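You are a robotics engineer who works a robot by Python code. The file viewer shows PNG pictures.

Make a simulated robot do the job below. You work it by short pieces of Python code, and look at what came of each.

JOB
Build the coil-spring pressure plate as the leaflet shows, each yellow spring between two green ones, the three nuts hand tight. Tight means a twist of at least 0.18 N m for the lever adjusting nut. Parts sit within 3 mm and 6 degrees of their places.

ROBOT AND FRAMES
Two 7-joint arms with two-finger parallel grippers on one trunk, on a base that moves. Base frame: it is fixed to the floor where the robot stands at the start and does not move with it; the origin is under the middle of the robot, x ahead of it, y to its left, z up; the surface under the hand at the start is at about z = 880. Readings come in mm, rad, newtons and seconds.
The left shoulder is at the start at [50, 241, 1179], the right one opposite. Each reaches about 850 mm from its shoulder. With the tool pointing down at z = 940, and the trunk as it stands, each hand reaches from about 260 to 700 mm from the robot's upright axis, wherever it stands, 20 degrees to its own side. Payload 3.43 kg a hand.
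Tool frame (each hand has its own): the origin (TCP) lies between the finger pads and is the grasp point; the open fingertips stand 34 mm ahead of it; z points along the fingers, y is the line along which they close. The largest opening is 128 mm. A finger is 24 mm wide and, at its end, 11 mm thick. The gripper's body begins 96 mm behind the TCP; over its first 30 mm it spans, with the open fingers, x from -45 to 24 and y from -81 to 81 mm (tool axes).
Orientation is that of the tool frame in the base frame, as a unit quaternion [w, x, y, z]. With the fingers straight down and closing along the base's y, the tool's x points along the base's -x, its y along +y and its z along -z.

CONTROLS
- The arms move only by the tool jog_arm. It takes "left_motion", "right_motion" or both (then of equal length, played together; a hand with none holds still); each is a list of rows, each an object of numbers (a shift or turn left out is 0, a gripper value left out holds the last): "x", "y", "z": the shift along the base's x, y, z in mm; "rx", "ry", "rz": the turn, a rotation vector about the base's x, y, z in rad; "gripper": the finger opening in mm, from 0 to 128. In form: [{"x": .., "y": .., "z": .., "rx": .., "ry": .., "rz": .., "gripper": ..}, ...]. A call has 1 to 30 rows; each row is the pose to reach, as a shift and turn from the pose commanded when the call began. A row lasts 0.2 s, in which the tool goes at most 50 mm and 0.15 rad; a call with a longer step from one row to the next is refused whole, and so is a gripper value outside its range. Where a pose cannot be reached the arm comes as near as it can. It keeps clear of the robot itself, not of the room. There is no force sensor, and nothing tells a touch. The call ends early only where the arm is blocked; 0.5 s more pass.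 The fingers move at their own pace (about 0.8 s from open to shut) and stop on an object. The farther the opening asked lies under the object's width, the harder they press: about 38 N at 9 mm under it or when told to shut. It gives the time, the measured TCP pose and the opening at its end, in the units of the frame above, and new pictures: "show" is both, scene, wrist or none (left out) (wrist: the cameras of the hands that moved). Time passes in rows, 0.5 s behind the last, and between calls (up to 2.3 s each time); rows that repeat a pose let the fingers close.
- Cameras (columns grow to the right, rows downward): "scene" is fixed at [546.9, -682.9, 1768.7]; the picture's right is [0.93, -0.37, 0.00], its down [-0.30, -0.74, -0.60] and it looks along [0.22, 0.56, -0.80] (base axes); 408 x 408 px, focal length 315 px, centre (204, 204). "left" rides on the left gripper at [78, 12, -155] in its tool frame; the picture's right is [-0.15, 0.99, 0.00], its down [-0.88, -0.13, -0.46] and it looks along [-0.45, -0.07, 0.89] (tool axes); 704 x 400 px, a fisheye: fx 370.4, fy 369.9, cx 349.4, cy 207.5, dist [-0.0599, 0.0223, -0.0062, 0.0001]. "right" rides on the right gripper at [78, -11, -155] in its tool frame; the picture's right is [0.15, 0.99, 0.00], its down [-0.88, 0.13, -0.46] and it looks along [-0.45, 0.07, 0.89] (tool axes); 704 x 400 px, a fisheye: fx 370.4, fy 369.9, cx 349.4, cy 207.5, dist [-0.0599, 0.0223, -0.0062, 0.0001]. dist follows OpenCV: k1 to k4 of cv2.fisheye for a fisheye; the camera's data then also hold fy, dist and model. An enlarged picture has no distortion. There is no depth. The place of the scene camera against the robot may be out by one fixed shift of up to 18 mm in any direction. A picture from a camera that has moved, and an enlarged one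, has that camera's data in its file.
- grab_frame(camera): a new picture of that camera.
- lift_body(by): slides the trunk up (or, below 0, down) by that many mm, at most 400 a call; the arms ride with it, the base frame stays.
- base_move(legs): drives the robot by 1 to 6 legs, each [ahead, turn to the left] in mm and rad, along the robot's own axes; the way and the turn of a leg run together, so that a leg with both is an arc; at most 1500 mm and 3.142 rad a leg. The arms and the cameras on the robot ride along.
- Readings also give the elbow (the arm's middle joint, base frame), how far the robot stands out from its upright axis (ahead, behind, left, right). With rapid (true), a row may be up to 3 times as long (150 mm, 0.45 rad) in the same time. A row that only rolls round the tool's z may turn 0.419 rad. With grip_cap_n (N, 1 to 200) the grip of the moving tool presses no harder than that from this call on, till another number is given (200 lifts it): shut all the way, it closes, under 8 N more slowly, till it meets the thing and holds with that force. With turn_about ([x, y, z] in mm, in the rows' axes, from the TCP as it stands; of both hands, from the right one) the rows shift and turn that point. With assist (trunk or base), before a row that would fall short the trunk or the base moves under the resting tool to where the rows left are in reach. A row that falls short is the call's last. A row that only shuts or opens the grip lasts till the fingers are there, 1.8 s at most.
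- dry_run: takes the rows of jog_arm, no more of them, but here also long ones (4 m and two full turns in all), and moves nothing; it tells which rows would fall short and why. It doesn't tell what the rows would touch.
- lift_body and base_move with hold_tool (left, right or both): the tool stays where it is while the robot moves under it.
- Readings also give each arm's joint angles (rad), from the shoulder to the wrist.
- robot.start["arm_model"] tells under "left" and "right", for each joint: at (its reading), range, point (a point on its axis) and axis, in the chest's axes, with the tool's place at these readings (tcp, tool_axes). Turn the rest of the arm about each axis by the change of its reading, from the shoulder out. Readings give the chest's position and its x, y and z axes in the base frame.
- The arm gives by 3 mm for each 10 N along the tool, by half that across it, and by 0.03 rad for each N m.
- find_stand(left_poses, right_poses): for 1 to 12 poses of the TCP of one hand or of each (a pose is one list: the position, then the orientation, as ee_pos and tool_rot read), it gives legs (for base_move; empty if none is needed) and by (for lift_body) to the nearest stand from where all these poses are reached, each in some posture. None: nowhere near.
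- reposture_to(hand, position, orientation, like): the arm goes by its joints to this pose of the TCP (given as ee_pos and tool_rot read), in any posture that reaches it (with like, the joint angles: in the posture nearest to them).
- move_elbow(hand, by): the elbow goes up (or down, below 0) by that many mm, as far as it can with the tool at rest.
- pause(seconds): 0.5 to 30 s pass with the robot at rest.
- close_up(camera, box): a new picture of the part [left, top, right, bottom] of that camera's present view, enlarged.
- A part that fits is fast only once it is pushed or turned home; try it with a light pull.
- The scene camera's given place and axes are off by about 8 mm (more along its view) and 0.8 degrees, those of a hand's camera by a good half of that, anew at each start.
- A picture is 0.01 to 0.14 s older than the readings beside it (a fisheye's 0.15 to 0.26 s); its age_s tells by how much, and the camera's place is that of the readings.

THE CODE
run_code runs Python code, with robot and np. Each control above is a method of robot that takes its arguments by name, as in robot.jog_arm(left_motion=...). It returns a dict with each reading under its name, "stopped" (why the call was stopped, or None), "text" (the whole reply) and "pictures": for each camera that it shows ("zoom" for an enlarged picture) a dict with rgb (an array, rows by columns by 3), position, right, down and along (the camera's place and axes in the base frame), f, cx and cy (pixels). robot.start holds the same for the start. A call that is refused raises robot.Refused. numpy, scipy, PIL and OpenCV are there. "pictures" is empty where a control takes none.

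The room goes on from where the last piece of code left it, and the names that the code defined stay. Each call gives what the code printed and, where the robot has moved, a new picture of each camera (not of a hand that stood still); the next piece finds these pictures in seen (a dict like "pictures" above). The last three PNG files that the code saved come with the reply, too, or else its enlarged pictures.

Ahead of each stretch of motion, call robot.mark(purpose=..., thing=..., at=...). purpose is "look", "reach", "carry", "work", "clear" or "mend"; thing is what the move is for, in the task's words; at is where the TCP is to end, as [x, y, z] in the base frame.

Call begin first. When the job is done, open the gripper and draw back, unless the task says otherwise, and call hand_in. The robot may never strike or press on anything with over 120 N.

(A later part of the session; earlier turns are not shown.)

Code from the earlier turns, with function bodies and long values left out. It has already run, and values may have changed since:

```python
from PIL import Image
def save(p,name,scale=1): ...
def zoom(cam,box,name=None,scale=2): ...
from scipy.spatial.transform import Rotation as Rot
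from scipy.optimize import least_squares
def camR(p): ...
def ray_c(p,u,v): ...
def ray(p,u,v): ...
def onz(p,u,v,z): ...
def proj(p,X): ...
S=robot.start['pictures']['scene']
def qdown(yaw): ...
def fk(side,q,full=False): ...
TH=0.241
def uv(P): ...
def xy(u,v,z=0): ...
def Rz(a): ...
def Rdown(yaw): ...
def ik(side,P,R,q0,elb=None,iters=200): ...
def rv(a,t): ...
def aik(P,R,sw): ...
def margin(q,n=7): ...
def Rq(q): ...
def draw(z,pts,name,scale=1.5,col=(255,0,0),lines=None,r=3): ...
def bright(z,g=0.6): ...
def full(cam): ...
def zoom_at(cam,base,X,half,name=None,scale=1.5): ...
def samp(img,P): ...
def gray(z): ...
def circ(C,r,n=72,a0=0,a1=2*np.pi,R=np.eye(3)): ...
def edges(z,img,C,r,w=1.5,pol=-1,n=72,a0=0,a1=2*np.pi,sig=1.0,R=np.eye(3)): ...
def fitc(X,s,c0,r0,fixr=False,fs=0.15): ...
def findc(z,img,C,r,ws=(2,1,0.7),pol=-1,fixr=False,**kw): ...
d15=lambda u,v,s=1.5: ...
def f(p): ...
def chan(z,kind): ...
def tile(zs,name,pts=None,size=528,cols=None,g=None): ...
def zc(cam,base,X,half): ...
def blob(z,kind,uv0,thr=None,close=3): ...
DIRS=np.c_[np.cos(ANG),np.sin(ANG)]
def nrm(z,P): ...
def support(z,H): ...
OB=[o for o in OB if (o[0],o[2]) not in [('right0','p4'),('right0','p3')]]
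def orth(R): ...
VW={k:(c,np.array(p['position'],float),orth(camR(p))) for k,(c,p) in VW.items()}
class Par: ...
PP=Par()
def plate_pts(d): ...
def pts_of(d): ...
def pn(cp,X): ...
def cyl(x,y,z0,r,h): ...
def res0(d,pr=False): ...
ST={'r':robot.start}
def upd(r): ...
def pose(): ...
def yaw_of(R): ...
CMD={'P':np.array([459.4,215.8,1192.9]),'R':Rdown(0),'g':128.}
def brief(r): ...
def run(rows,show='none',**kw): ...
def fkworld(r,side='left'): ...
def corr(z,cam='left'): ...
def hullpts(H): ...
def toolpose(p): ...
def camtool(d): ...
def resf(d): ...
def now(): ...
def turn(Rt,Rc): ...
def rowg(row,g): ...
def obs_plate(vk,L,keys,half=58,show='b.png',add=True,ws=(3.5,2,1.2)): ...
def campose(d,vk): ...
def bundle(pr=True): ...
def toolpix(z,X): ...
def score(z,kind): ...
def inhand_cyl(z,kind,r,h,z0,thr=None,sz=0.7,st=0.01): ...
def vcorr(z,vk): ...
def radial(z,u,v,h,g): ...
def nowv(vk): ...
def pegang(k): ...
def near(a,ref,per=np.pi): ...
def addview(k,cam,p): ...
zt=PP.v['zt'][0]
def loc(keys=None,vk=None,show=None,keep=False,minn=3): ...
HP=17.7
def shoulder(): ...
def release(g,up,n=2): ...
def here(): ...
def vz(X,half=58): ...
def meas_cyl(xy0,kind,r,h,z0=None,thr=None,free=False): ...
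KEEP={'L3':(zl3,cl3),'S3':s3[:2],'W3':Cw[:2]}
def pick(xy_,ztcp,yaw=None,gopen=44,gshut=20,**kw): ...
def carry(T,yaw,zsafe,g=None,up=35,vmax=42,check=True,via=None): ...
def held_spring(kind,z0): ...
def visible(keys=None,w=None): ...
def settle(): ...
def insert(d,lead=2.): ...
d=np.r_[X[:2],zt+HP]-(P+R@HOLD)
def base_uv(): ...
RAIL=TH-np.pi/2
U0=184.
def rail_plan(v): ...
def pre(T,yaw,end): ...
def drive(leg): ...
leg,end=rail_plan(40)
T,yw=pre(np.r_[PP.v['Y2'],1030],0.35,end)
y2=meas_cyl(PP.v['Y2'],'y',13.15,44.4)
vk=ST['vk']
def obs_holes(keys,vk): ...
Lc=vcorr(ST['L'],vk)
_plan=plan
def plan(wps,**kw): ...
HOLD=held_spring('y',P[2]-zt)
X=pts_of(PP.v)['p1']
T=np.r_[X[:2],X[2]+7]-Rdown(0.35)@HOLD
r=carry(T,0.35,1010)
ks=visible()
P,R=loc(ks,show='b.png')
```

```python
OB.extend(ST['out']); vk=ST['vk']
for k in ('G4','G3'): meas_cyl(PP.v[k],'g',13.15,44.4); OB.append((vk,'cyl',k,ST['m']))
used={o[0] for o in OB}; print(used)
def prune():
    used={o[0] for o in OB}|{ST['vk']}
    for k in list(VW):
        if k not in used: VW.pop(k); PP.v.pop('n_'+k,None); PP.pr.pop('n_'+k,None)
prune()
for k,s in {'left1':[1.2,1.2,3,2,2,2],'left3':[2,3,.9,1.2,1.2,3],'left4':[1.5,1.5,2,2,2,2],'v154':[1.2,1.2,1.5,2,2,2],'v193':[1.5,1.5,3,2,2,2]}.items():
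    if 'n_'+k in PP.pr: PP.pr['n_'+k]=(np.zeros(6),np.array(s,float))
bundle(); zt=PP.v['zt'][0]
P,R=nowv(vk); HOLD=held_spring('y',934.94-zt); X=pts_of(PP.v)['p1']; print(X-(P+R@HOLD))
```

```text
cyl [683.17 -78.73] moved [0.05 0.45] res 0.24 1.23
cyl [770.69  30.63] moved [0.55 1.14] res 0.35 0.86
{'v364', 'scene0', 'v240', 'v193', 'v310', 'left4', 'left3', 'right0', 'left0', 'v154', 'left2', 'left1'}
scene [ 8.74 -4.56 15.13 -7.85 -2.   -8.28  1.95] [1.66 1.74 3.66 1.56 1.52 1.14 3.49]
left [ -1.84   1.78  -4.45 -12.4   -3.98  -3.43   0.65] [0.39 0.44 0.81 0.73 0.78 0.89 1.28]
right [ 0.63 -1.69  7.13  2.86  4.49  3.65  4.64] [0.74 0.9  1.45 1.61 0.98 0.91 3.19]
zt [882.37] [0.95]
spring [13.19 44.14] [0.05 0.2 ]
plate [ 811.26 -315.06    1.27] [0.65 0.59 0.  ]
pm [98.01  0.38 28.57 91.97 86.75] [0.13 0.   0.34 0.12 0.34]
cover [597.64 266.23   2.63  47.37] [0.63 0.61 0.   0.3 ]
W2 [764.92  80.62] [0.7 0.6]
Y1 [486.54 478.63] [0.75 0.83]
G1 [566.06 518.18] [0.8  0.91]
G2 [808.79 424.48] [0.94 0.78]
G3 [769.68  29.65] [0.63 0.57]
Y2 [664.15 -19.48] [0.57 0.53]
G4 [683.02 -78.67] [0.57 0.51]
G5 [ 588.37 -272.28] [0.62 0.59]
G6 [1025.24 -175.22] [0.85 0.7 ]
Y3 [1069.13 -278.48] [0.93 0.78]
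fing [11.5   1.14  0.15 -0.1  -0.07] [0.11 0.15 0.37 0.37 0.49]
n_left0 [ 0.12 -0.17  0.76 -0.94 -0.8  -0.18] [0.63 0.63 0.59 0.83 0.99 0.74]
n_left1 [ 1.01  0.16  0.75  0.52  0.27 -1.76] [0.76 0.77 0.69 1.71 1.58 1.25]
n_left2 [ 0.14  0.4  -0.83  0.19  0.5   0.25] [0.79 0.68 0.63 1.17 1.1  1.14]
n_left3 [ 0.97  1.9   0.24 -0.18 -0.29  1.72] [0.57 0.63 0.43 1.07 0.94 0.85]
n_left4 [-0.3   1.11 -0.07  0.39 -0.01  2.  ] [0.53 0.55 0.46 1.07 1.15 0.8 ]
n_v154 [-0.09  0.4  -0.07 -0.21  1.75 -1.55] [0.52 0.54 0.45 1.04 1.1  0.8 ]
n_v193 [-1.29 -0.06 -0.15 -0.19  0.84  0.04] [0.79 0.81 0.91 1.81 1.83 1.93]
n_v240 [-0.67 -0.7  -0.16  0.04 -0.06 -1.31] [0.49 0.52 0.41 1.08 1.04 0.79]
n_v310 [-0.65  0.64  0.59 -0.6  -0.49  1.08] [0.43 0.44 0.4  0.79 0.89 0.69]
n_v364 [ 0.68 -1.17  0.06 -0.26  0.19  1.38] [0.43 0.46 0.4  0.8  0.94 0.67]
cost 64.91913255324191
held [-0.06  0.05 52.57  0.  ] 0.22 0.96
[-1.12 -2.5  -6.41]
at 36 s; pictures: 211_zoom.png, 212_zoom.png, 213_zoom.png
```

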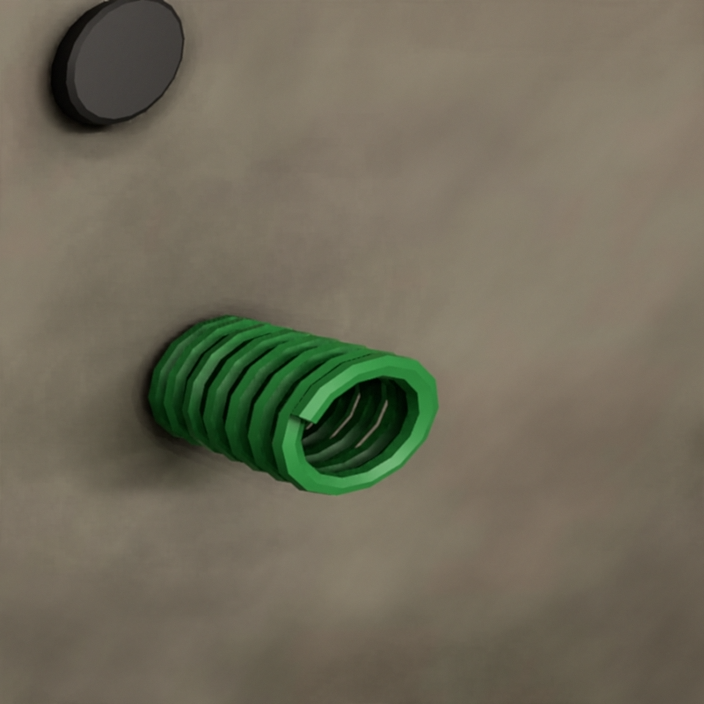

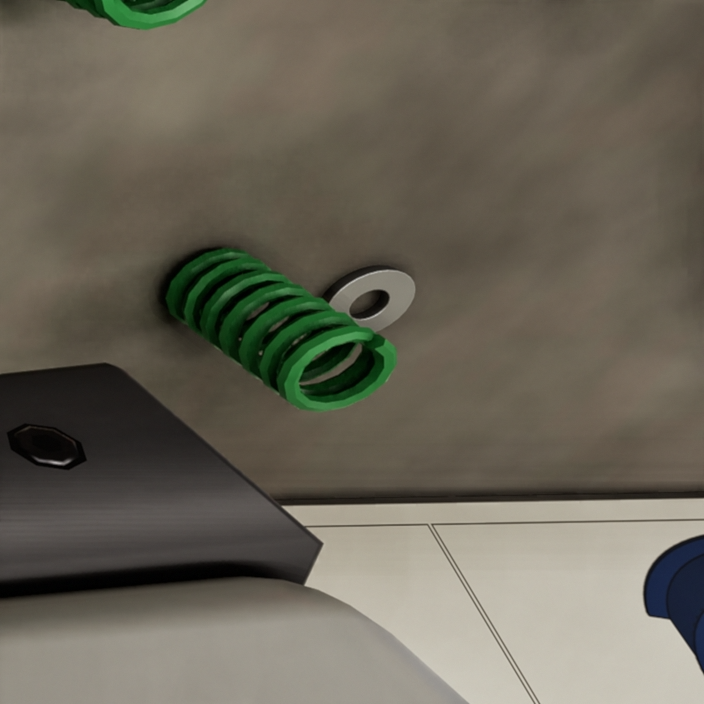

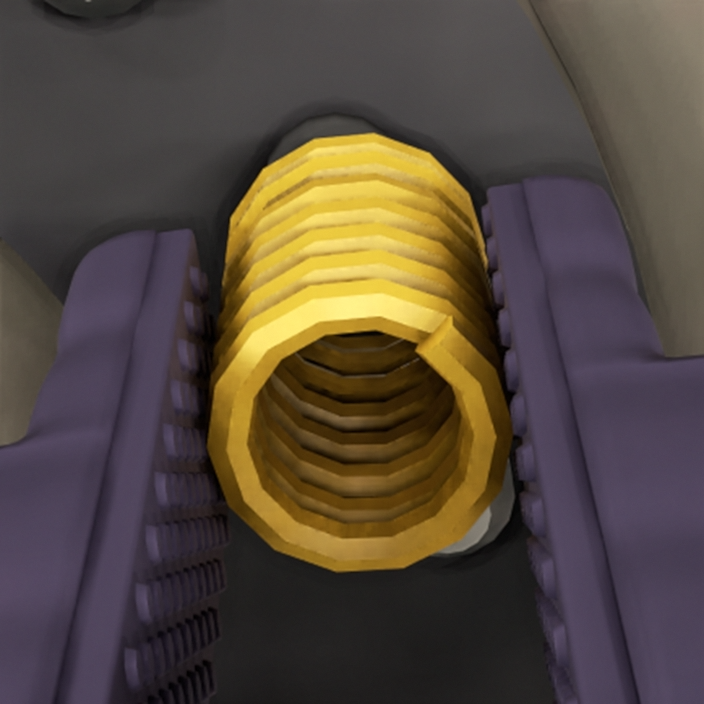

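```python
ZP=lambda: PP.v['zt'][0]+PP.v['pm'][2]-11.6
FILLED={'p4','p7'}
def seat_spring(k,P,R,name):
    X=pts_of(PP.v)[k]; d=np.r_[X[:2],ZP()]-(P+R@HOLD); print('insert',d)
    assert np.hypot(d[0],d[1])<5 and -28<d[2]<-14
    run(insert(d)); P,R=here(); e=np.r_[X[:2],ZP()]-(P+R@HOLD); print('left to go',e)
    h0=HOLD.copy(); h1=held_spring(name[0],HOLD[2]); assert abs(e[2])<2.2 and abs(h1[0]-h0[0])<0.8, 'not seated'
    robot.mark(purpose='clear',thing=name,at=[X[0],X[1],1025])
    run([dict(gripper=42.)]); FILLED.add(k); return here()
P,R=seat_spring('p1',P,R,'yellow spring')
robot.mark(purpose='reach',thing='green spring',at=[*PP.v['G4'],934])
r=carry(np.r_[PP.v['G4'],995],0.8,1015); settle(); P,R=here(); g4=meas_cyl(PP.v['G4'],'g',13.15,44.2)
def scene_plate(name='a.png',half=48,scale=1.5):
    z=zc('scene',corr(S,'scene'),np.r_[PP.v['plate'][:2],920],half); save(z,name,scale); return z
z=scene_plate()
```

```text
insert [ -1.12  -2.5  -18.01]
t 37.6 P [743.9, -244.8, 952.4] q [0.0, -0.174, 0.985, 0.001] w 25.9 j [1.297, 1.248, -1.183, 1.482, -1.667, 1.691, -1.237] elb [720.9, 48.4, 1154.6] chest [167.7, 91.3, 1179.0] stop None
here [ 744.76 -245.32  952.89] cam [ 0.69 -0.13  0.27] fk [ 0.28 -0.24  0.15] ee [-0.97  0.37 -0.42] tilt [ 0.99 -2.13 -0.  ] yaw 0.3496
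left to go [ 0.03  2.31 -0.97]
held [-0.04  0.08 52.59  0.  ] 0.2 0.89
t 38.4 P [742.6, -246.0, 952.2] q [-0.002, -0.174, 0.985, -0.002] w 41.9 j [1.292, 1.253, -1.182, 1.487, -1.663, 1.681, -1.237] elb [718.9, 54.7, 1154.6] chest [167.9, 91.0, 1179.0] stop None
here [ 743.73 -246.54  952.15] cam [ 0.44 -1.02  0.51] fk [ 0.8   0.62 -0.63] ee [-1.24  0.39  0.12] tilt [-6.2   2.82 -0.01] yaw 0.351
t 41.0 P [685.2, -77.2, 993.2] q [0.0, -0.388, 0.922, -0.001] w 41.9 j [1.318, 1.827, -1.18, 2.143, -1.44, 1.656, -0.667] elb [696.6, 224.2, 1197.8] chest [166.4, 91.2, 1177.5] stop None
here [685.22 -77.69 993.08] cam [ 0.41  0.14 -0.22] fk [-0.26 -0.46  0.02] ee [-0.15  0.31  0.2 ] tilt [-0.86 -1.95  0.  ] yaw 0.7978
cyl [682.09 -79.23] moved [-0.93 -0.56] res 0.26 0.59
at 42 s; pictures: scene, left, a.png
```

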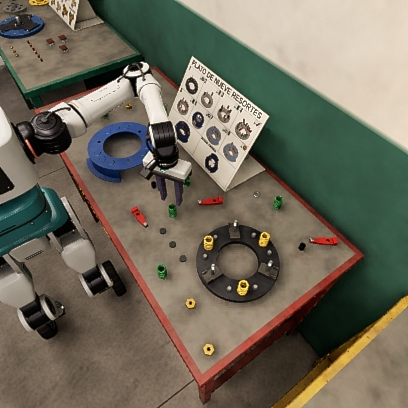

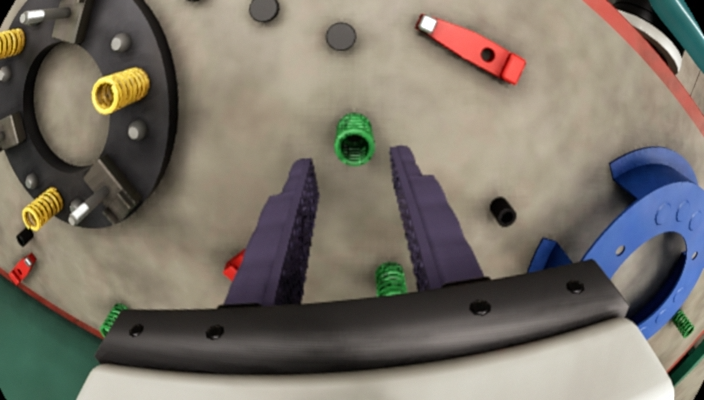

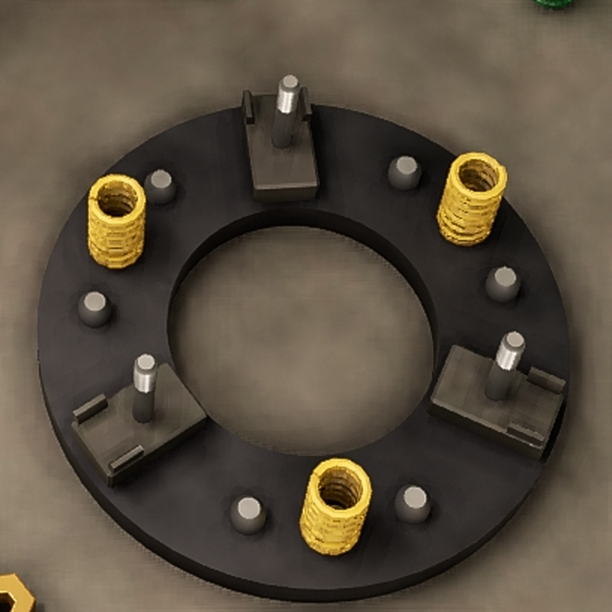

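```python
def free_keys(): 
    return [k for k in visible() if k not in FILLED]
def hover_spring(k,yaw,zsafe=1015):
    X=pts_of(PP.v)[k]; T=np.r_[X[:2],X[2]+7]-Rdown(yaw)@HOLD
    carry(T,yaw,zsafe); settle(); now(); ks=free_keys(); print(ks)
    P,R=loc(ks,show='b.png'); print('to peg top',X-(P+R@HOLD)); return P,R
P,R=pick(g4,935.0,gopen=42); HOLD=held_spring('g',P[2]-zt)
robot.mark(purpose='carry',thing='green spring',at=[*pts_of(PP.v)['p2'][:2],952])
P,R=hover_spring('p2',0.8)
```

```text
t 44.0 P [680.1, -80.6, 936.7] q [0.0, -0.388, 0.922, 0.0] w 25.9 j [1.225, 1.82, -1.299, 2.166, -1.536, 1.473, -0.648] elb [695.8, 217.9, 1200.7] chest [166.4, 91.2, 1177.5] stop None
here [680.88 -80.72 937.09] cam [2.05 0.02 0.41] fk [-1.24  0.04 -0.09] ee [-0.81 -0.07 -0.32] tilt [ 2.19 -1.93 -0.  ] yaw 0.7976
held [-1.54  0.   54.57 -0.  ] 0.24 2.35
t 46.5 P [721.6, -274.3, 973.1] q [0.0, -0.388, 0.922, 0.0] w 25.9 j [1.325, 1.143, -1.136, 1.447, -1.7, 1.766, -0.733] elb [713.1, 22.5, 1155.9] chest [167.0, 91.6, 1180.4] stop None
['p0', 's1', 'p3', 'p5', 's2', 'p6']
p0 [ 1.78 -0.92  0.  ] 4.87 0.02 | s1 [ 1.67 -0.99  0.  ] 3.48 0.01 | p3 [ 1.7  -1.15  0.  ] 4.87 0.02 | p5 [ 1.88 -1.3   0.  ] 4.9 0.02 | s2 [ 1.82 -1.2   0.  ] 3.17 0.08 | BAD p6 [ 1.81 -1.24  0.  ] 5.04 0.1 | 
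loc 5 [-1.53  0.81 -0.32  0.81  0.18  0.65] rms 0.37 [ 721.93 -273.63  974.68] [ 2.2  -1.83 -0.  ]
to peg top [-0.36 -0.56 -9.17]
at 47 s; pictures: scene, left, b.png
```

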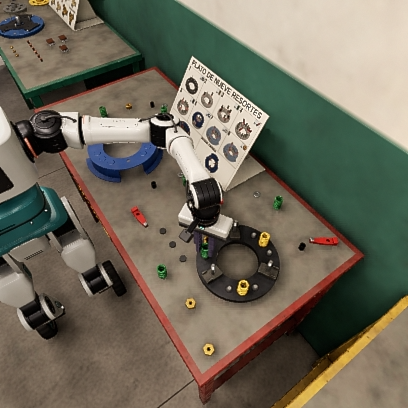

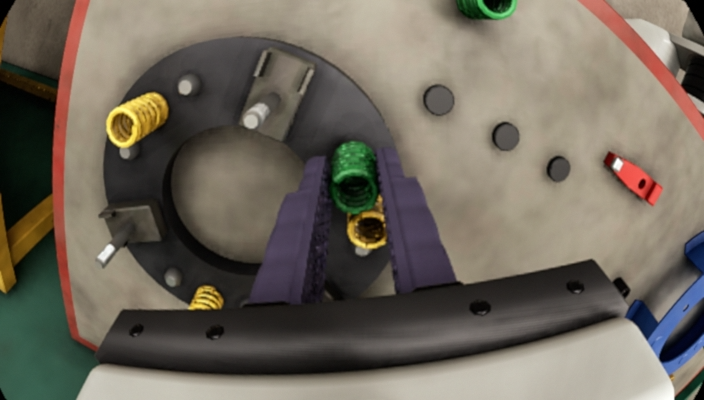

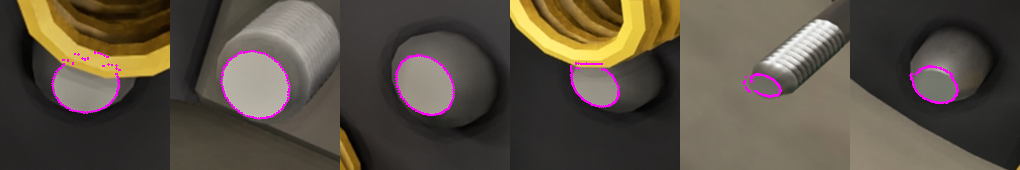

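```python
OB.extend([o for o in ST['out'] if o[2] in('s1','p3')])
def seat_spring(k,P,R,name):
    X=pts_of(PP.v)[k]; d=np.r_[X[:2],ZP()]-(P+R@HOLD); print('insert',d)
    assert np.hypot(d[0],d[1])<5 and -28<d[2]<-14
    run(insert(d)); P,R=here(); e=np.r_[X[:2],ZP()]-(P+R@HOLD); print('left to go',e)
    h0=HOLD.copy(); h1=held_spring(name[0],HOLD[2]); assert abs(e[2])<2.2 and abs(h1[0]-h0[0])<0.8, 'not seated'
    robot.mark(purpose='clear',thing=name,at=[X[0],X[1],1025])
    run([dict(gripper=42.)]); FILLED.add(k); now()
    P,R=loc(free_keys()); print('after release',np.r_[X[:2],ZP()]-(P+R@HOLD)); return P,R
P,R=seat_spring('p2',P,R,'green spring')
robot.mark(purpose='reach',thing='green spring',at=[*PP.v['G3'],934])
r=carry(np.r_[PP.v['G3'],995],0.7,1015); settle(); P,R=here(); g3=meas_cyl(PP.v['G3'],'g',13.15,44.2)
z=scene_plate()
```

```text
insert [ -0.36  -0.56 -20.77]
t 48.2 P [720.4, -276.2, 955.8] q [0.0, -0.388, 0.922, -0.001] w 25.9 j [1.288, 1.143, -1.147, 1.447, -1.709, 1.721, -0.733] elb [712.5, 23.5, 1147.4] chest [166.5, 91.9, 1180.6] stop None
here [ 720.84 -275.41  955.29] cam [0.92 0.89 0.59] fk [-0.45  0.08 -1.17] ee [-0.47 -0.97  0.58] tilt [ 0.99 -2.5   0.  ] yaw 0.7969
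left to go [ 0.7   1.29 -1.38]
held [-1.51  0.13 54.74 -0.  ] 0.21 1.86
t 49.1 P [720.3, -274.9, 950.8] q [-0.003, -0.388, 0.921, 0.003] w 42.0 j [1.283, 1.141, -1.147, 1.438, -1.703, 1.717, -0.738] elb [711.5, 21.7, 1149.8] chest [166.7, 91.7, 1180.4] stop None
p0 [-0.31 -0.62  0.  ] 5.15 0.11 | s1 [ 0.19 -0.84  0.  ] 3.48 0.01 | p3 [ 0.24 -1.02  0.  ] 4.88 0.02 | p5 [ 0.51 -1.03  0.  ] 4.89 0.02 | s2 [ 0.47 -0.84  0.  ] 3.15 0.08 | BAD 
loc 4 [ 0.03  0.7  -0.59  1.33 -0.55 -1.5 ] rms 0.65 [ 721.89 -274.97  952.21] [ 6.58  4.72 -0.01]
after release [0.04 0.54 1.7 ]
t 51.9 P [768.1, 31.8, 992.6] q [-0.002, -0.345, 0.938, -0.003] w 42.0 j [1.382, 2.152, -1.312, 1.997, -1.433, 1.614, -1.236] elb [639.7, 304.3, 1210.6] chest [166.9, 91.5, 1179.4] stop None
here [767.82  31.4  994.01] cam [0.05 0.13 0.55] fk [-0.28 -0.15  0.59] ee [ 0.23  0.02 -1.14] tilt [-6.72 -0.94 -0.01] yaw 0.7034
cyl [768.69  29.11] moved [-0.99 -0.54] res 0.17 0.61
at 52 s; pictures: scene, left, a.png
```

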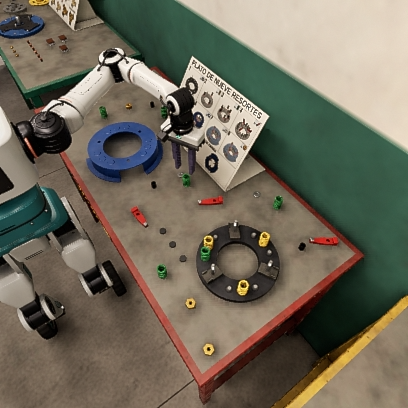

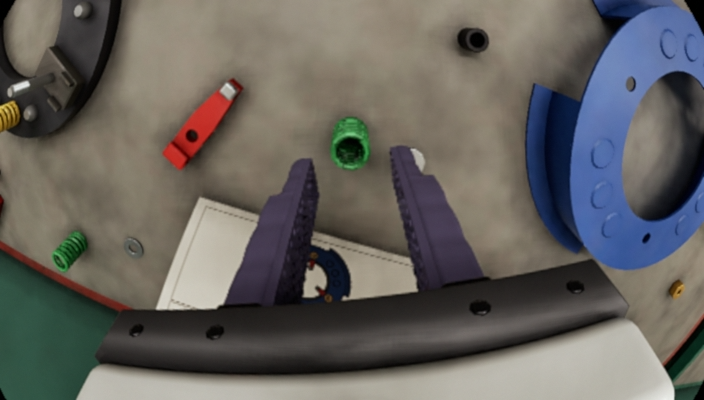

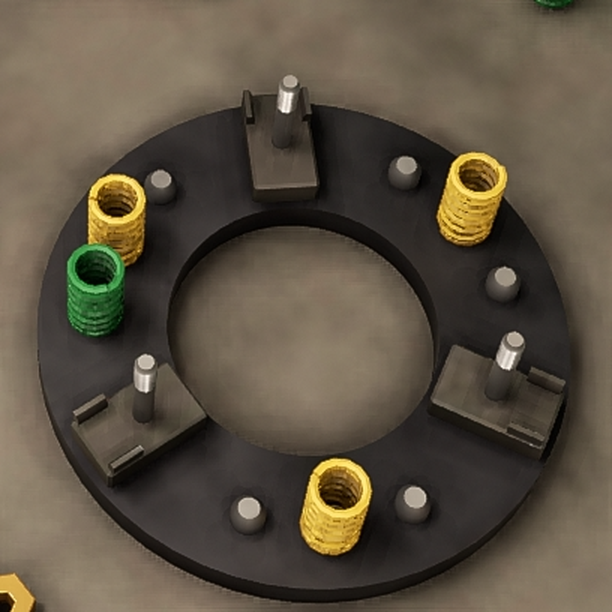

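```python
def tilt(R): return Rot.from_matrix(R@Rdown(yaw_of(R)).T).as_rotvec()
print('commanded tilt',tilt(CMD['R'])*1e3)
def turn(Rt,Rc):
    """yaw from the measured pose, lean from the commanded one (its misses are random)"""
    dy=(yaw_of(Rt)-yaw_of(Rc)+np.pi)%(2*np.pi)-np.pi
    Rn=Rot.from_rotvec(tilt(Rt)).as_matrix()@Rdown(yaw_of(CMD['R'])+dy)
    return Rot.from_matrix(Rn@CMD['R'].T).as_rotvec()
KEEP['L2']=vz(onz(vcorr(ST['L'],ST['vk']),203,124,zt+8))
P,R=pick(g3,935.0,gopen=42); HOLD=held_spring('g',P[2]-zt)
robot.mark(purpose='carry',thing='green spring',at=[*pts_of(PP.v)['p0'][:2],952])
P,R=hover_spring('p0',0.7)
```

```text
commanded tilt [-7.99  3.55  0.02]
t 54.6 P [767.9, 26.8, 933.9] q [0.002, -0.345, 0.939, 0.0] w 26.0 j [1.354, 2.131, -1.485, 2.005, -1.511, 1.433, -1.22] elb [646.8, 296.2, 1210.0] chest [166.5, 89.6, 1177.2] stop None
here [769.05  26.62 934.61] cam [1.61 0.71 0.28] fk [-0.41 -0.71  0.35] ee [-1.21  0.01 -0.64] tilt [ 1.64 -3.74  0.  ] yaw 0.7018
held [-0.81  0.17 51.99  0.  ] 0.18 2.66
t 57.4 P [774.5, -224.5, 969.6] q [0.002, -0.345, 0.939, 0.0] w 26.0 j [1.302, 1.304, -1.141, 1.449, -1.665, 1.73, -0.976] elb [724.1, 67.0, 1163.3] chest [166.9, 90.4, 1179.4] stop None
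['p5', 's2', 'p6']
p5 [ 1.49 -1.52  0.  ] 4.91 0.03 | s2 [ 1.67 -1.46  0.  ] 3.43 0.05 | p6 [ 1.48 -1.22  0.  ] 4.94 0.05 | 
loc 3 [-1.03  1.03 -0.43  0.72  0.18 -0.48] rms 0.33 [ 775.01 -222.96  971.27] [ 1.46 -5.35  0.01]
to peg top [ 1.   -1.08 -8.34]
at 58 s; pictures: scene, left, b.png
```

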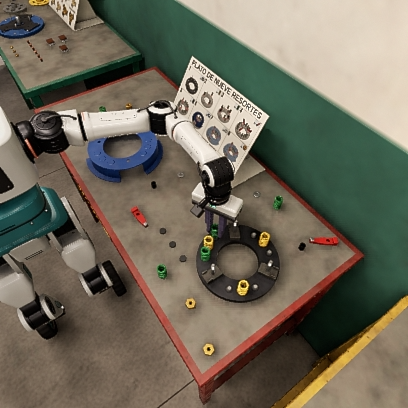

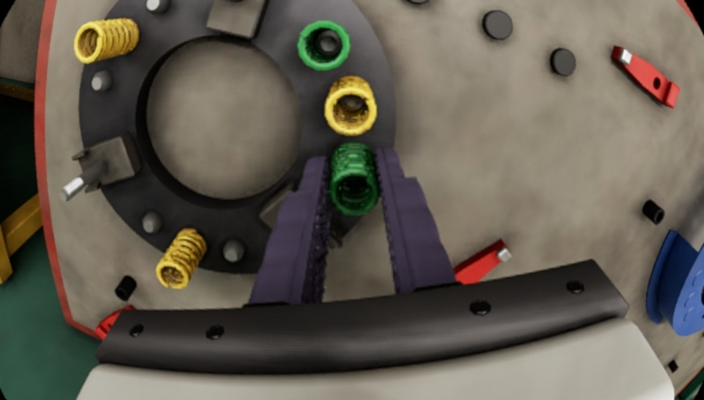

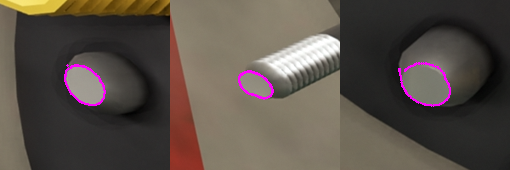

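```python
def seat_spring(k,P,R,name):
    X=pts_of(PP.v)[k]; d=np.r_[X[:2],ZP()]-(P+R@HOLD); print('insert',d)
    assert np.hypot(d[0],d[1])<5 and -28<d[2]<-14
    run(insert(d)); P,R=here(); e=np.r_[X[:2],ZP()]-(P+R@HOLD); print('left to go',e)
    h0=HOLD.copy(); h1=held_spring(name[0],HOLD[2]); assert abs(e[2])<2.6 and abs(h1[0]-h0[0])<0.8, 'not seated'
    robot.mark(purpose='clear',thing=name,at=[X[0],X[1],1025])
    run([dict(gripper=42.)]); FILLED.add(k); return here()
P,R=seat_spring('p0',P,R,'green spring')
def travel(T,yaw,v,g=None,zsafe=None):
    leg,end=rail_plan(v); T0,yw=pre(np.array(T,float),yaw,end); print('leg',leg,'from',T0,yw)
    carry(T0,yw,zsafe or T[2],g=g); drive(leg); ST['yaw']=yaw; settle(); return here()
robot.mark(purpose='reach',thing='green spring',at=[*PP.v['G1'],934])
P,R=travel(np.r_[PP.v['G1'],1020],0.35,620)
g1=meas_cyl(PP.v['G1'],'g',13.15,44.2); z=scene_plate()
```

```text
insert [  1.    -1.08 -19.94]
t 59.1 P [776.1, -224.5, 950.3] q [0.0, -0.346, 0.938, -0.001] w 26.0 j [1.262, 1.306, -1.152, 1.438, -1.663, 1.679, -0.986] elb [717.9, 69.8, 1156.7] chest [166.5, 90.4, 1179.5] stop None
here [ 776.52 -224.3   951.93] cam [1.24 1.17 1.4 ] fk [-0.78 -0.79  0.15] ee [-0.47 -0.38 -1.56] tilt [ 0.2  -0.78  0.  ] yaw 0.7029
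left to go [-0.27  0.33 -0.6 ]
held [-0.94  0.13 51.93  0.  ] 0.29 2.0
t 59.8 P [777.0, -223.6, 950.8] q [0.003, -0.344, 0.939, -0.001] w 42.1 j [1.262, 1.307, -1.154, 1.442, -1.672, 1.677, -0.984] elb [717.9, 69.8, 1156.7] chest [166.8, 90.5, 1179.5] stop None
here [ 777.76 -224.1   951.1 ] cam [ 1.09  0.21 -0.23] fk [-0.28 -0.53  0.46] ee [-0.81  0.32 -0.23] tilt [ 2.12 -7.59  0.01] yaw 0.702
leg [-571.9262667238881, 0.01622210704882372] from [ 698.25  -46.38 1020.  ] 0.3337778929511762
t 62.1 P [698.1, -48.2, 1018.9] q [0.002, -0.169, 0.986, 0.001] w 42.1 j [1.333, 1.925, -1.117, 2.14, -1.381, 1.723, -1.215] elb [682.5, 248.1, 1208.5] chest [165.5, 90.5, 1177.0] stop None
t 69.2 P [607.7, 345.0, 1017.8] q [0.003, -0.171, 0.985, 0.001] w 42.1 j [1.332, 1.925, -1.119, 2.14, -1.381, 1.721, -1.216] elb [588.1, 641.6, 1209.3] chest [74.7, 479.5, 1177.1] stop stopped in leg 1: the robot was blocked (the scanner: something stands in the base's way); the commanded pose is now the measured one
base [186.99 447.81  -0.01] None
here [ 607.15  344.05 1018.69] cam [ 0.68 -0.39  1.08] fk [-1.12 -0.42 -0.27] ee [ 0.44  0.8  -0.82] tilt [ 3.7  -5.71 -0.01] yaw 0.3417
cyl [564.38 516.37] moved [-1.68 -1.81] res 0.16 1.15
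at 70 s; pictures: scene, right, left, a.png
```

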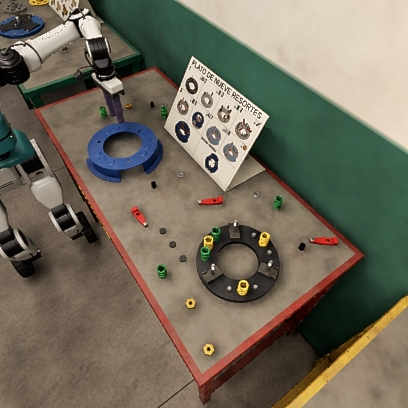

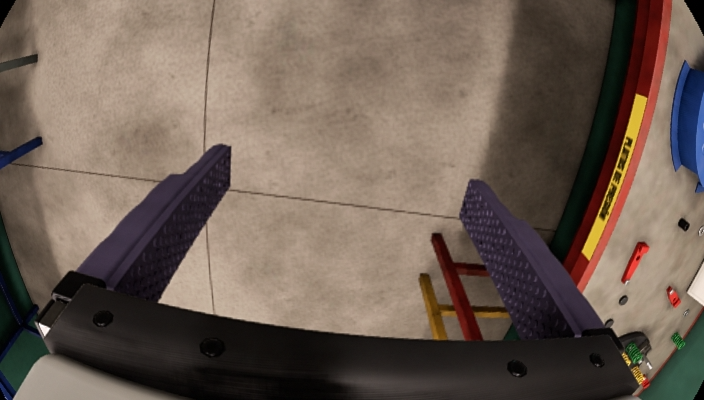

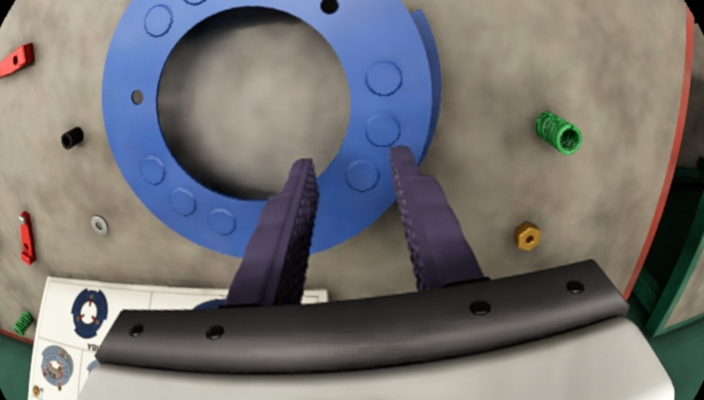

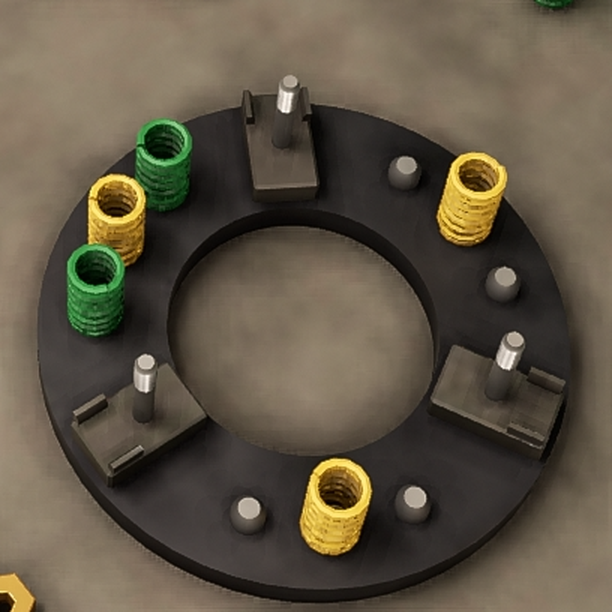

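```python
vk=ST['vk']; OB.append((vk,'cyl','G1',ST['m'])); obs_holes(['h1'],vk)
zq=zoom('scene',[160,50,280,195]); cq=corr(zq,'scene')
BL=onz(cq,47,218,zt); BR=onz(cq,219,398,zt); print('bottom',uv(BL),uv(BR),'back',uv(onz(cq,333,336,zt)))
e=(BR-BL)/np.linalg.norm(BR-BL)
for B,(u,v) in ((BL,(126,17)),(BR,(342,186))):
    o,d=ray(cq,u,v); T=o+d*((B-o)@e)/(d@e); print('top',uv(T),T[2])
Lc=vcorr(ST['L'],vk); print(uv(onz(Lc,327,290,zt)),uv(onz(Lc,48,277,zt)))
KEEP['N1']=onz(Lc,528,238,zt+14); print('N1',KEEP['N1'],uv(KEEP['N1']))
zn,cn=vz(KEEP['N1'],40); zcv=zoom('left',[90,0,450,300]); KEEP['cov']=(zcv,vcorr(zcv,vk))
save(zn,'a.png'); save(zcv,'b.png',1.3)
print(uv(PP.v['G2']))
```

```text
h1 [-1.74 -1.15  0.  ] 6.01 0.06
bottom [847.8  159.07] [ 849.56 -260.84] back [1038.66 -263.87]
top [998.4  159.71] 1144.3736822529822
top [ 998.95 -260.21] 1142.978391873853
[846.45 155.14] [ 846.89 -268.89]
N1 [675.3  536.74 896.37] [783.89 360.05]
[886.73 219.18]
at 70 s; pictures: a.png, b.png
```

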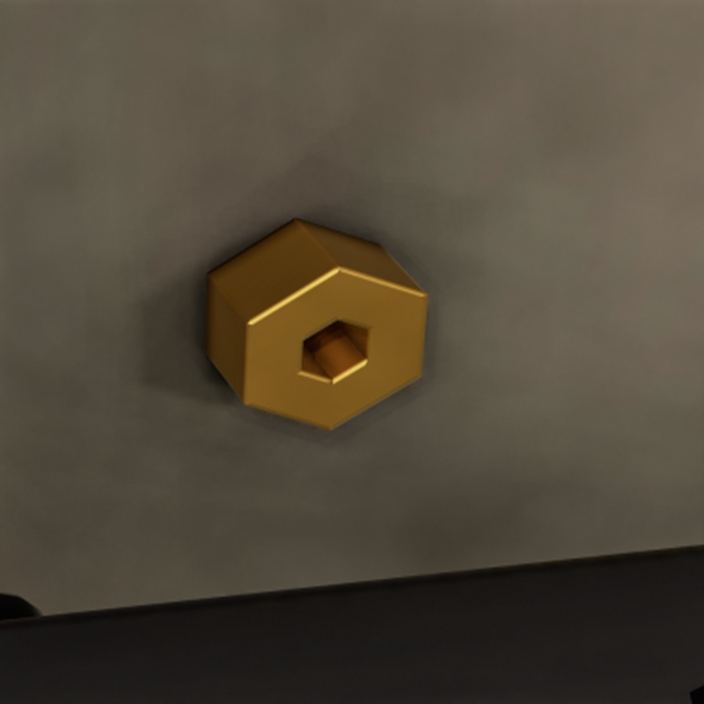

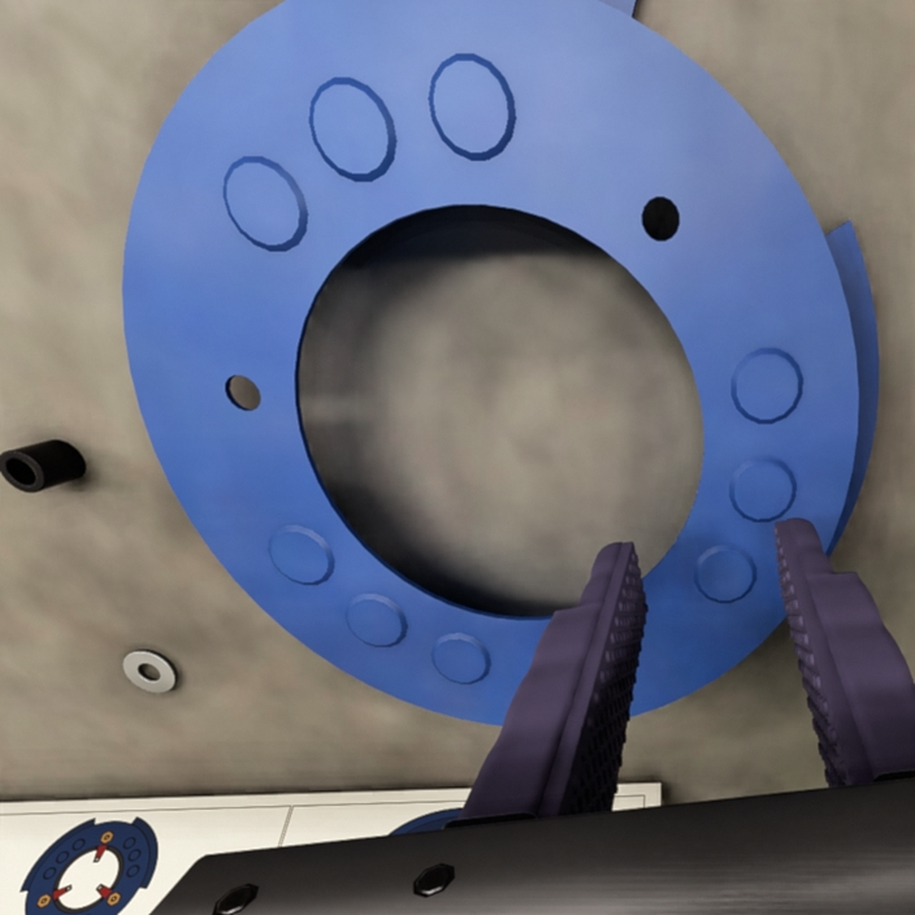

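```python
CMD['R']=ST['R'].copy()   # the stop set the commanded pose to the measured one
robot.mark(purpose='reach',thing='green spring',at=[*PP.v['G2'],935])
r=carry(np.r_[PP.v['G2'],995],-0.37,1019); settle(); P,R=here(); g2=meas_cyl(PP.v['G2'],'g',13.15,44.2); OB.append((ST['vk'],'cyl','G2',ST['m']))
z=zc('scene',corr(S,'scene'),np.r_[PP.v['G2'],1000],60,); save(z,'a.png',1.5)
```

```text
t 71.9 P [806.6, 428.6, 995.0] q [0.0, 0.182, 0.983, 0.001] w 42.1 j [1.265, 1.916, -1.227, 1.396, -1.48, 1.644, -2.67] elb [593.2, 635.2, 1208.7] chest [74.2, 481.2, 1173.1] stop None
here [807.25 427.55 994.4 ] cam [2.17 0.18 0.51] fk [-1.25 -0.78 -1.28] ee [-0.93  0.61  0.78] tilt [-0.12 -1.86 -0.  ] yaw -0.3665
cyl [806.7 425. ] moved [-2.09  0.52] res 0.18 0.57
at 72 s; pictures: scene, left, a.png
```

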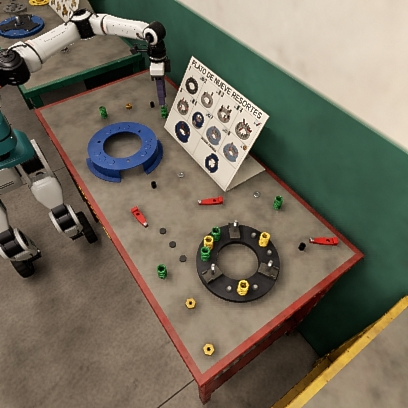

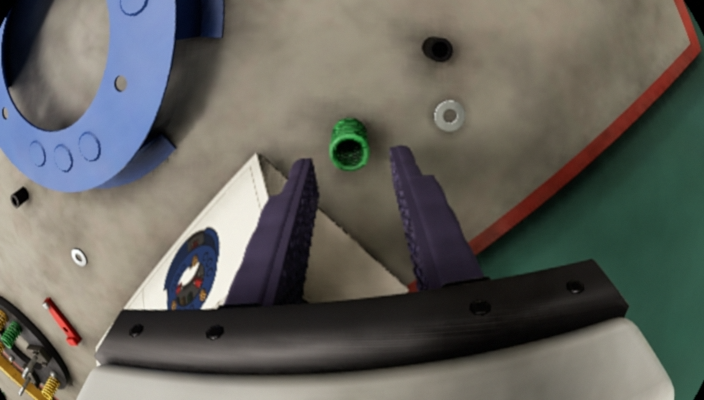

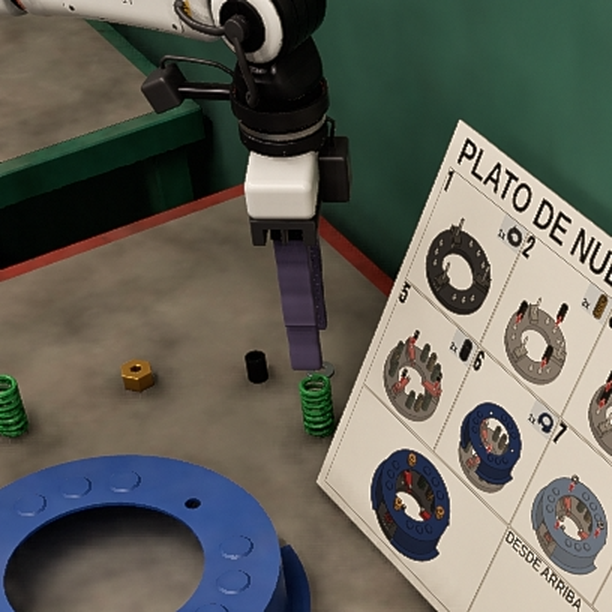

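```python
Lc=vcorr(ST['L'],ST['vk']); KEEP['S1']=meas_cyl(onz(Lc,437,49,zt+10),'k',8.9,21)[:2]
Xw=onz(Lc,450,116,zt+2.5); zw,cw=vz(Xw); Cw,rw,e,Qw=findc(cw,gray(zw),Xw,5.5,ws=(2.5,1.2),pol=1); print(Cw,rw,e); KEEP['W1']=Cw[:2]; KEEP['W1z']=(zw,cw)
print(findc(cw,gray(zw),Cw,12,ws=(2,1),pol=-1)[:3],uv(KEEP['S1']),uv(KEEP['W1']))
P,R=pick(g2,935.0,gopen=42); HOLD=held_spring('g',P[2]-zt)
X=pts_of(PP.v)['p5']; robot.mark(purpose='carry',thing='green spring',at=[X[0],X[1],952])
P,R=travel(np.r_[X[:2],1040],-0.2,-100)
P,R=hover_spring('p5',-0.2,zsafe=970)
```

```text
cyl [777.01 512.36] moved [0.16 0.14] res 0.33 7.41
[829.42 499.86 884.87] 5.510548633540849 0.014350827218431469
(array([829.41, 499.84, 884.87]), np.float64(12.370574063831091), np.float64(0.017626659572773207)) [876.84 312.1 ] [924.75 287.45]
t 75.1 P [808.1, 421.4, 936.3] q [-0.001, 0.182, 0.983, 0.0] w 25.6 j [1.307, 1.897, -1.442, 1.403, -1.468, 1.468, -2.663] elb [595.7, 630.2, 1203.4] chest [74.9, 480.9, 1177.9] stop None
here [808.53 422.75 936.52] cam [1.23 0.78 0.73] fk [-0.61  0.62 -0.58] ee [-0.61 -1.39 -0.15] tilt [ 2.05 -2.23 -0.  ] yaw -0.367
held [ 2.    0.21 54.12  0.  ] 0.2 4.29
leg [549.1252163545269, 0.00517179530225995] from [ 688.63  117.93 1040.  ] -0.20517179530225982
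t 78.2 P [686.7, 118.6, 1039.4] q [-0.001, 0.106, 0.994, 0.0] w 20.0 j [1.459, 1.072, -1.033, 1.176, -1.799, 1.953, -1.969] elb [617.7, 387.3, 1170.0] chest [74.8, 481.7, 1176.1] stop None
t 81.5 P [817.0, -389.4, 1038.9] q [-0.001, 0.099, 0.995, -0.001] w 20.0 j [1.459, 1.072, -1.033, 1.178, -1.799, 1.951, -1.969] elb [739.6, -118.0, 1167.9] chest [201.9, -33.7, 1176.9] stop None
base [188.02 -80.91   0.  ] None
here [ 817.7  -389.25 1039.42] cam [ 1.05 -0.09  0.27] fk [-0.18  0.3   0.08] ee [-0.87 -0.22 -0.35] tilt [ 0.8 -0.5 -0. ] yaw -0.2009
t 83.6 P [820.5, -415.1, 972.9] q [-0.001, 0.099, 0.995, -0.001] w 20.0 j [1.347, 1.021, -1.066, 1.098, -1.82, 1.792, -1.995] elb [733.0, -131.9, 1146.2] chest [201.9, -33.7, 1176.9] stop None
['s0', 'p3', 'p6', 'p8']
s0 [-0.16 -0.6   0.  ] 3.48 0.02 | p3 [-0.29 -1.43  0.  ] 4.88 0.02 | p6 [-0.08 -1.    0.  ] 4.9 0.04 | p8 [-0.35 -0.89  0.  ] 4.91 0.04 | 
loc 4 [ 0.17  1.28 -0.72  0.37 -0.81 -1.39] rms 0.61 [ 821.68 -413.13  973.  ] [0.4  0.69 0.  ]
to peg top [-0.66 -0.26 -7.94]
at 84 s; pictures: scene, right, left, b.png
```

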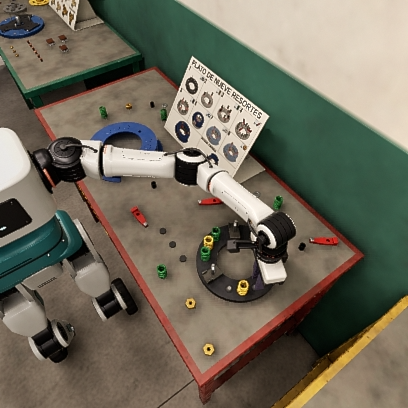

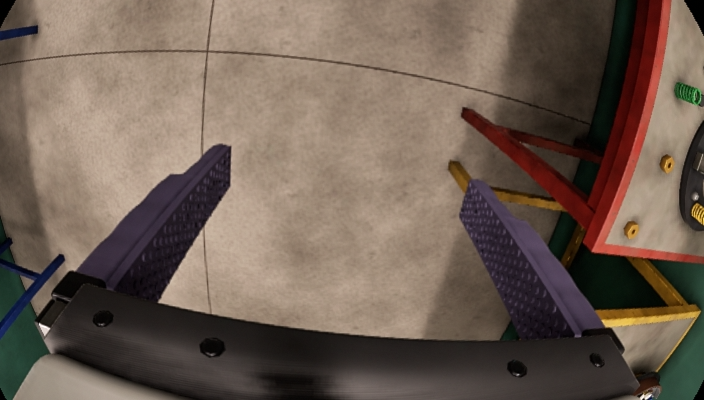

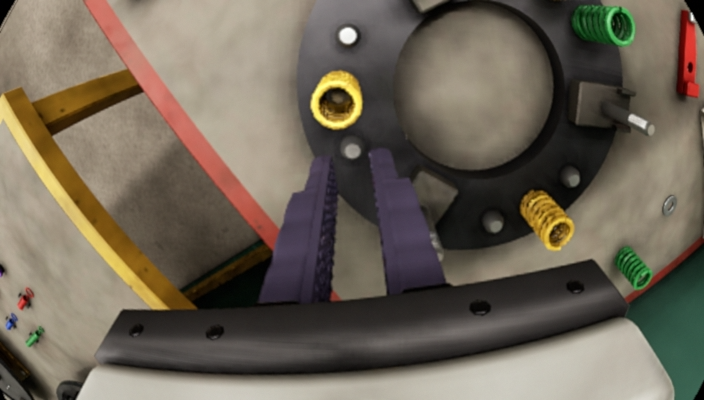

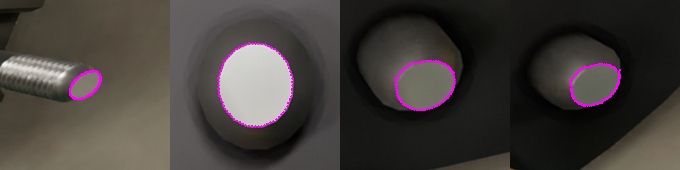

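```python
z=zc('scene',corr(S,'scene'),np.r_[PP.v['G2'],900],34); c=corr(z,'scene')
H=blob(z,'g',proj(c,np.r_[PP.v['G2'],904])[0]); m=support(z,H); cp=campose(PP.v,'scene0')
o=least_squares(lambda p:((pn(cp,cyl(p[0],p[1],zt,13.2,44.2))@DIRS.T).max(0)-m)/0.002,PP.v['G2']); print(o.x,PP.v['G2'],np.abs(o.fun).max())
tile([z,ST['zh']],'a.png',size=704)
```

```text
[801.92 410.45] [808.79 424.48] 0.6325245846363209
at 84 s; pictures: a.png
```

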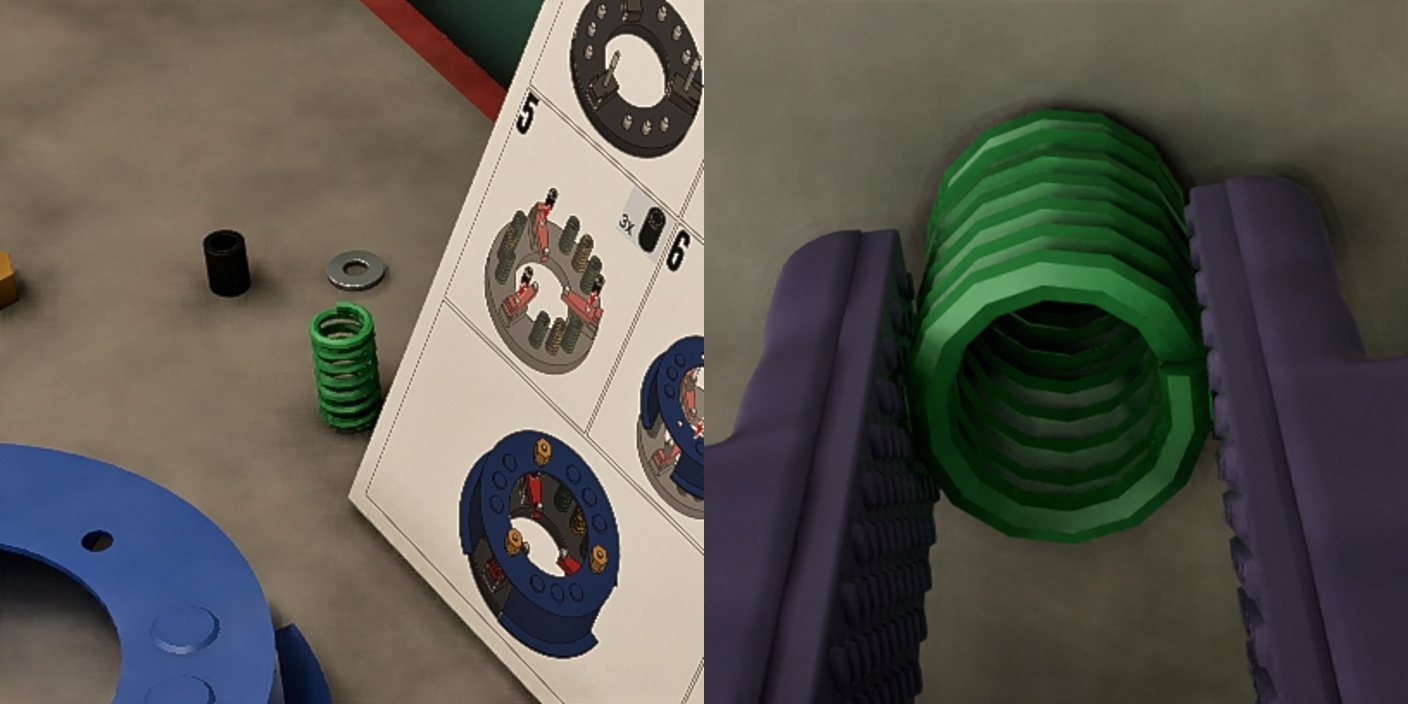

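```python
OB=[o for o in OB]; G2new=o.x.copy()
def holding(w):
    ww=ST['r']['left_width']; assert abs(ww-w)<1.6, 'part lost: width %s'%ww
def travel(T,yaw,v,g=None,zsafe=None,w=None,leg_end=None):
    leg,end=leg_end or rail_plan(v); T0,yw=pre(np.array(T,float),yaw,end); print('leg',leg,'from',T0,yw)
    carry(T0,yw,zsafe or T[2],g=g)
    if w: holding(w)
    drive(leg); ST['yaw']=yaw
    if w: holding(w)
    settle(); return here()
def hover_spring(k,yaw,zsafe=1015):
    X=pts_of(PP.v)[k]; T=np.r_[X[:2],X[2]+7]-Rdown(yaw)@HOLD
    carry(T,yaw,zsafe); holding(25.8); settle(); now(); ks=free_keys(); print(ks)
    P,R=loc(ks,show='b.png'); print('to peg top',X-(P+R@HOLD)); return P,R
robot.mark(purpose='reach',thing='green spring',at=[*PP.v['G5'],934])
r=carry(np.r_[PP.v['G5'],1000],-0.2,1025,g=44); settle(); P,R=here(); g5=meas_cyl(PP.v['G5'],'g',13.15,44.2); OB.append((ST['vk'],'cyl','G5',ST['m'])); save(ST['z'],'a.png',0.5)
```

```text
t 86.7 P [586.3, -270.9, 1000.2] q [-0.001, 0.1, 0.995, -0.001] w 44.1 j [1.218, 1.333, -0.953, 2.285, -1.45, 1.829, -1.075] elb [755.1, -38.7, 1155.7] chest [201.9, -33.7, 1176.9] stop None
here [ 587.01 -270.94 1000.55] cam [ 0.55 -0.46  0.69] fk [ 0.23  0.59 -0.41] ee [-0.78 -0.13 -0.28] tilt [-0.84 -0.62  0.  ] yaw -0.201
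cyl [ 588.38 -272.98] moved [ 0.02 -0.7 ] res 0.25 0.59
at 87 s; pictures: scene, left, a.png
```

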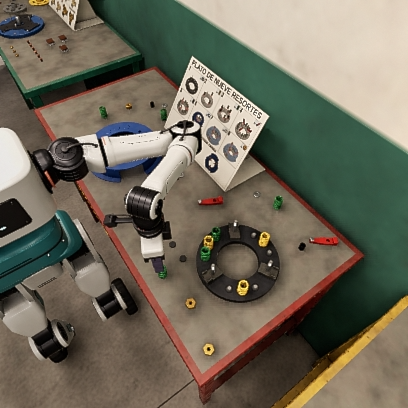

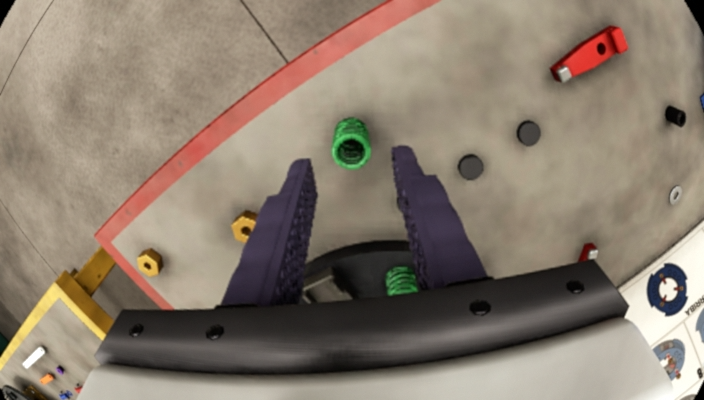

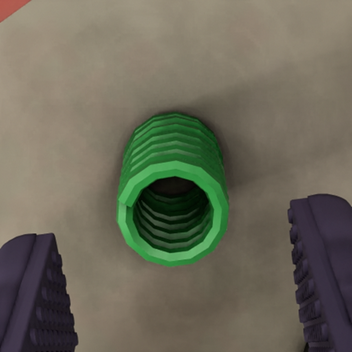

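```python
Lc=vcorr(ST['L'],ST['vk']); KEEP['N3']=onz(Lc,149,264,zt+15); KEEP['L1']=vz(onz(Lc,592,55,zt+8))
P,R=pick(g5,935.0,gopen=44,gshut=15); HOLD=held_spring('g',P[2]-zt)
robot.mark(purpose='carry',thing='green spring',at=[*pts_of(PP.v)['p5'][:2],952])
P,R=hover_spring('p5',-0.2,zsafe=1040)
```

```text
t 89.1 P [587.0, -276.2, 932.8] q [-0.001, 0.099, 0.995, -0.001] w 25.8 j [1.059, 1.349, -1.047, 2.29, -1.635, 1.658, -1.107] elb [755.1, -26.3, 1146.3] chest [201.9, -33.8, 1176.9] stop None
here [ 587.58 -276.12  933.15] cam [ 0.65 -0.53  0.34] fk [ 0.1   0.68 -0.06] ee [-0.75 -0.15 -0.28] tilt [-1.18  0.26 -0.  ] yaw -0.2009
held [-0.37  1.87 50.96 -0.  ] 0.16 1.69
t 92.2 P [816.3, -414.2, 969.8] q [-0.001, 0.099, 0.995, -0.001] w 25.6 j [1.403, 1.037, -1.182, 1.114, -1.756, 1.751, -1.972] elb [738.7, -131.0, 1157.0] chest [202.0, -33.8, 1177.3] stop None
['s0', 'p3', 'p6', 'p8']
s0 [ 2.37 -0.1   0.  ] 3.48 0.02 | p3 [ 1.79 -0.74  0.  ] 4.88 0.02 | p6 [ 2.28 -0.85  0.  ] 4.91 0.04 | p8 [ 2.29 -0.57  0.  ] 4.92 0.04 | 
loc 4 [-1.73  0.74 -0.71  0.06  0.01  1.12] rms 0.5 [ 817.67 -413.97  970.3 ] [-1.05 -0.17  0.  ]
to peg top [ 0.65 -0.5  -8.4 ]
at 93 s; pictures: scene, left, b.png
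```

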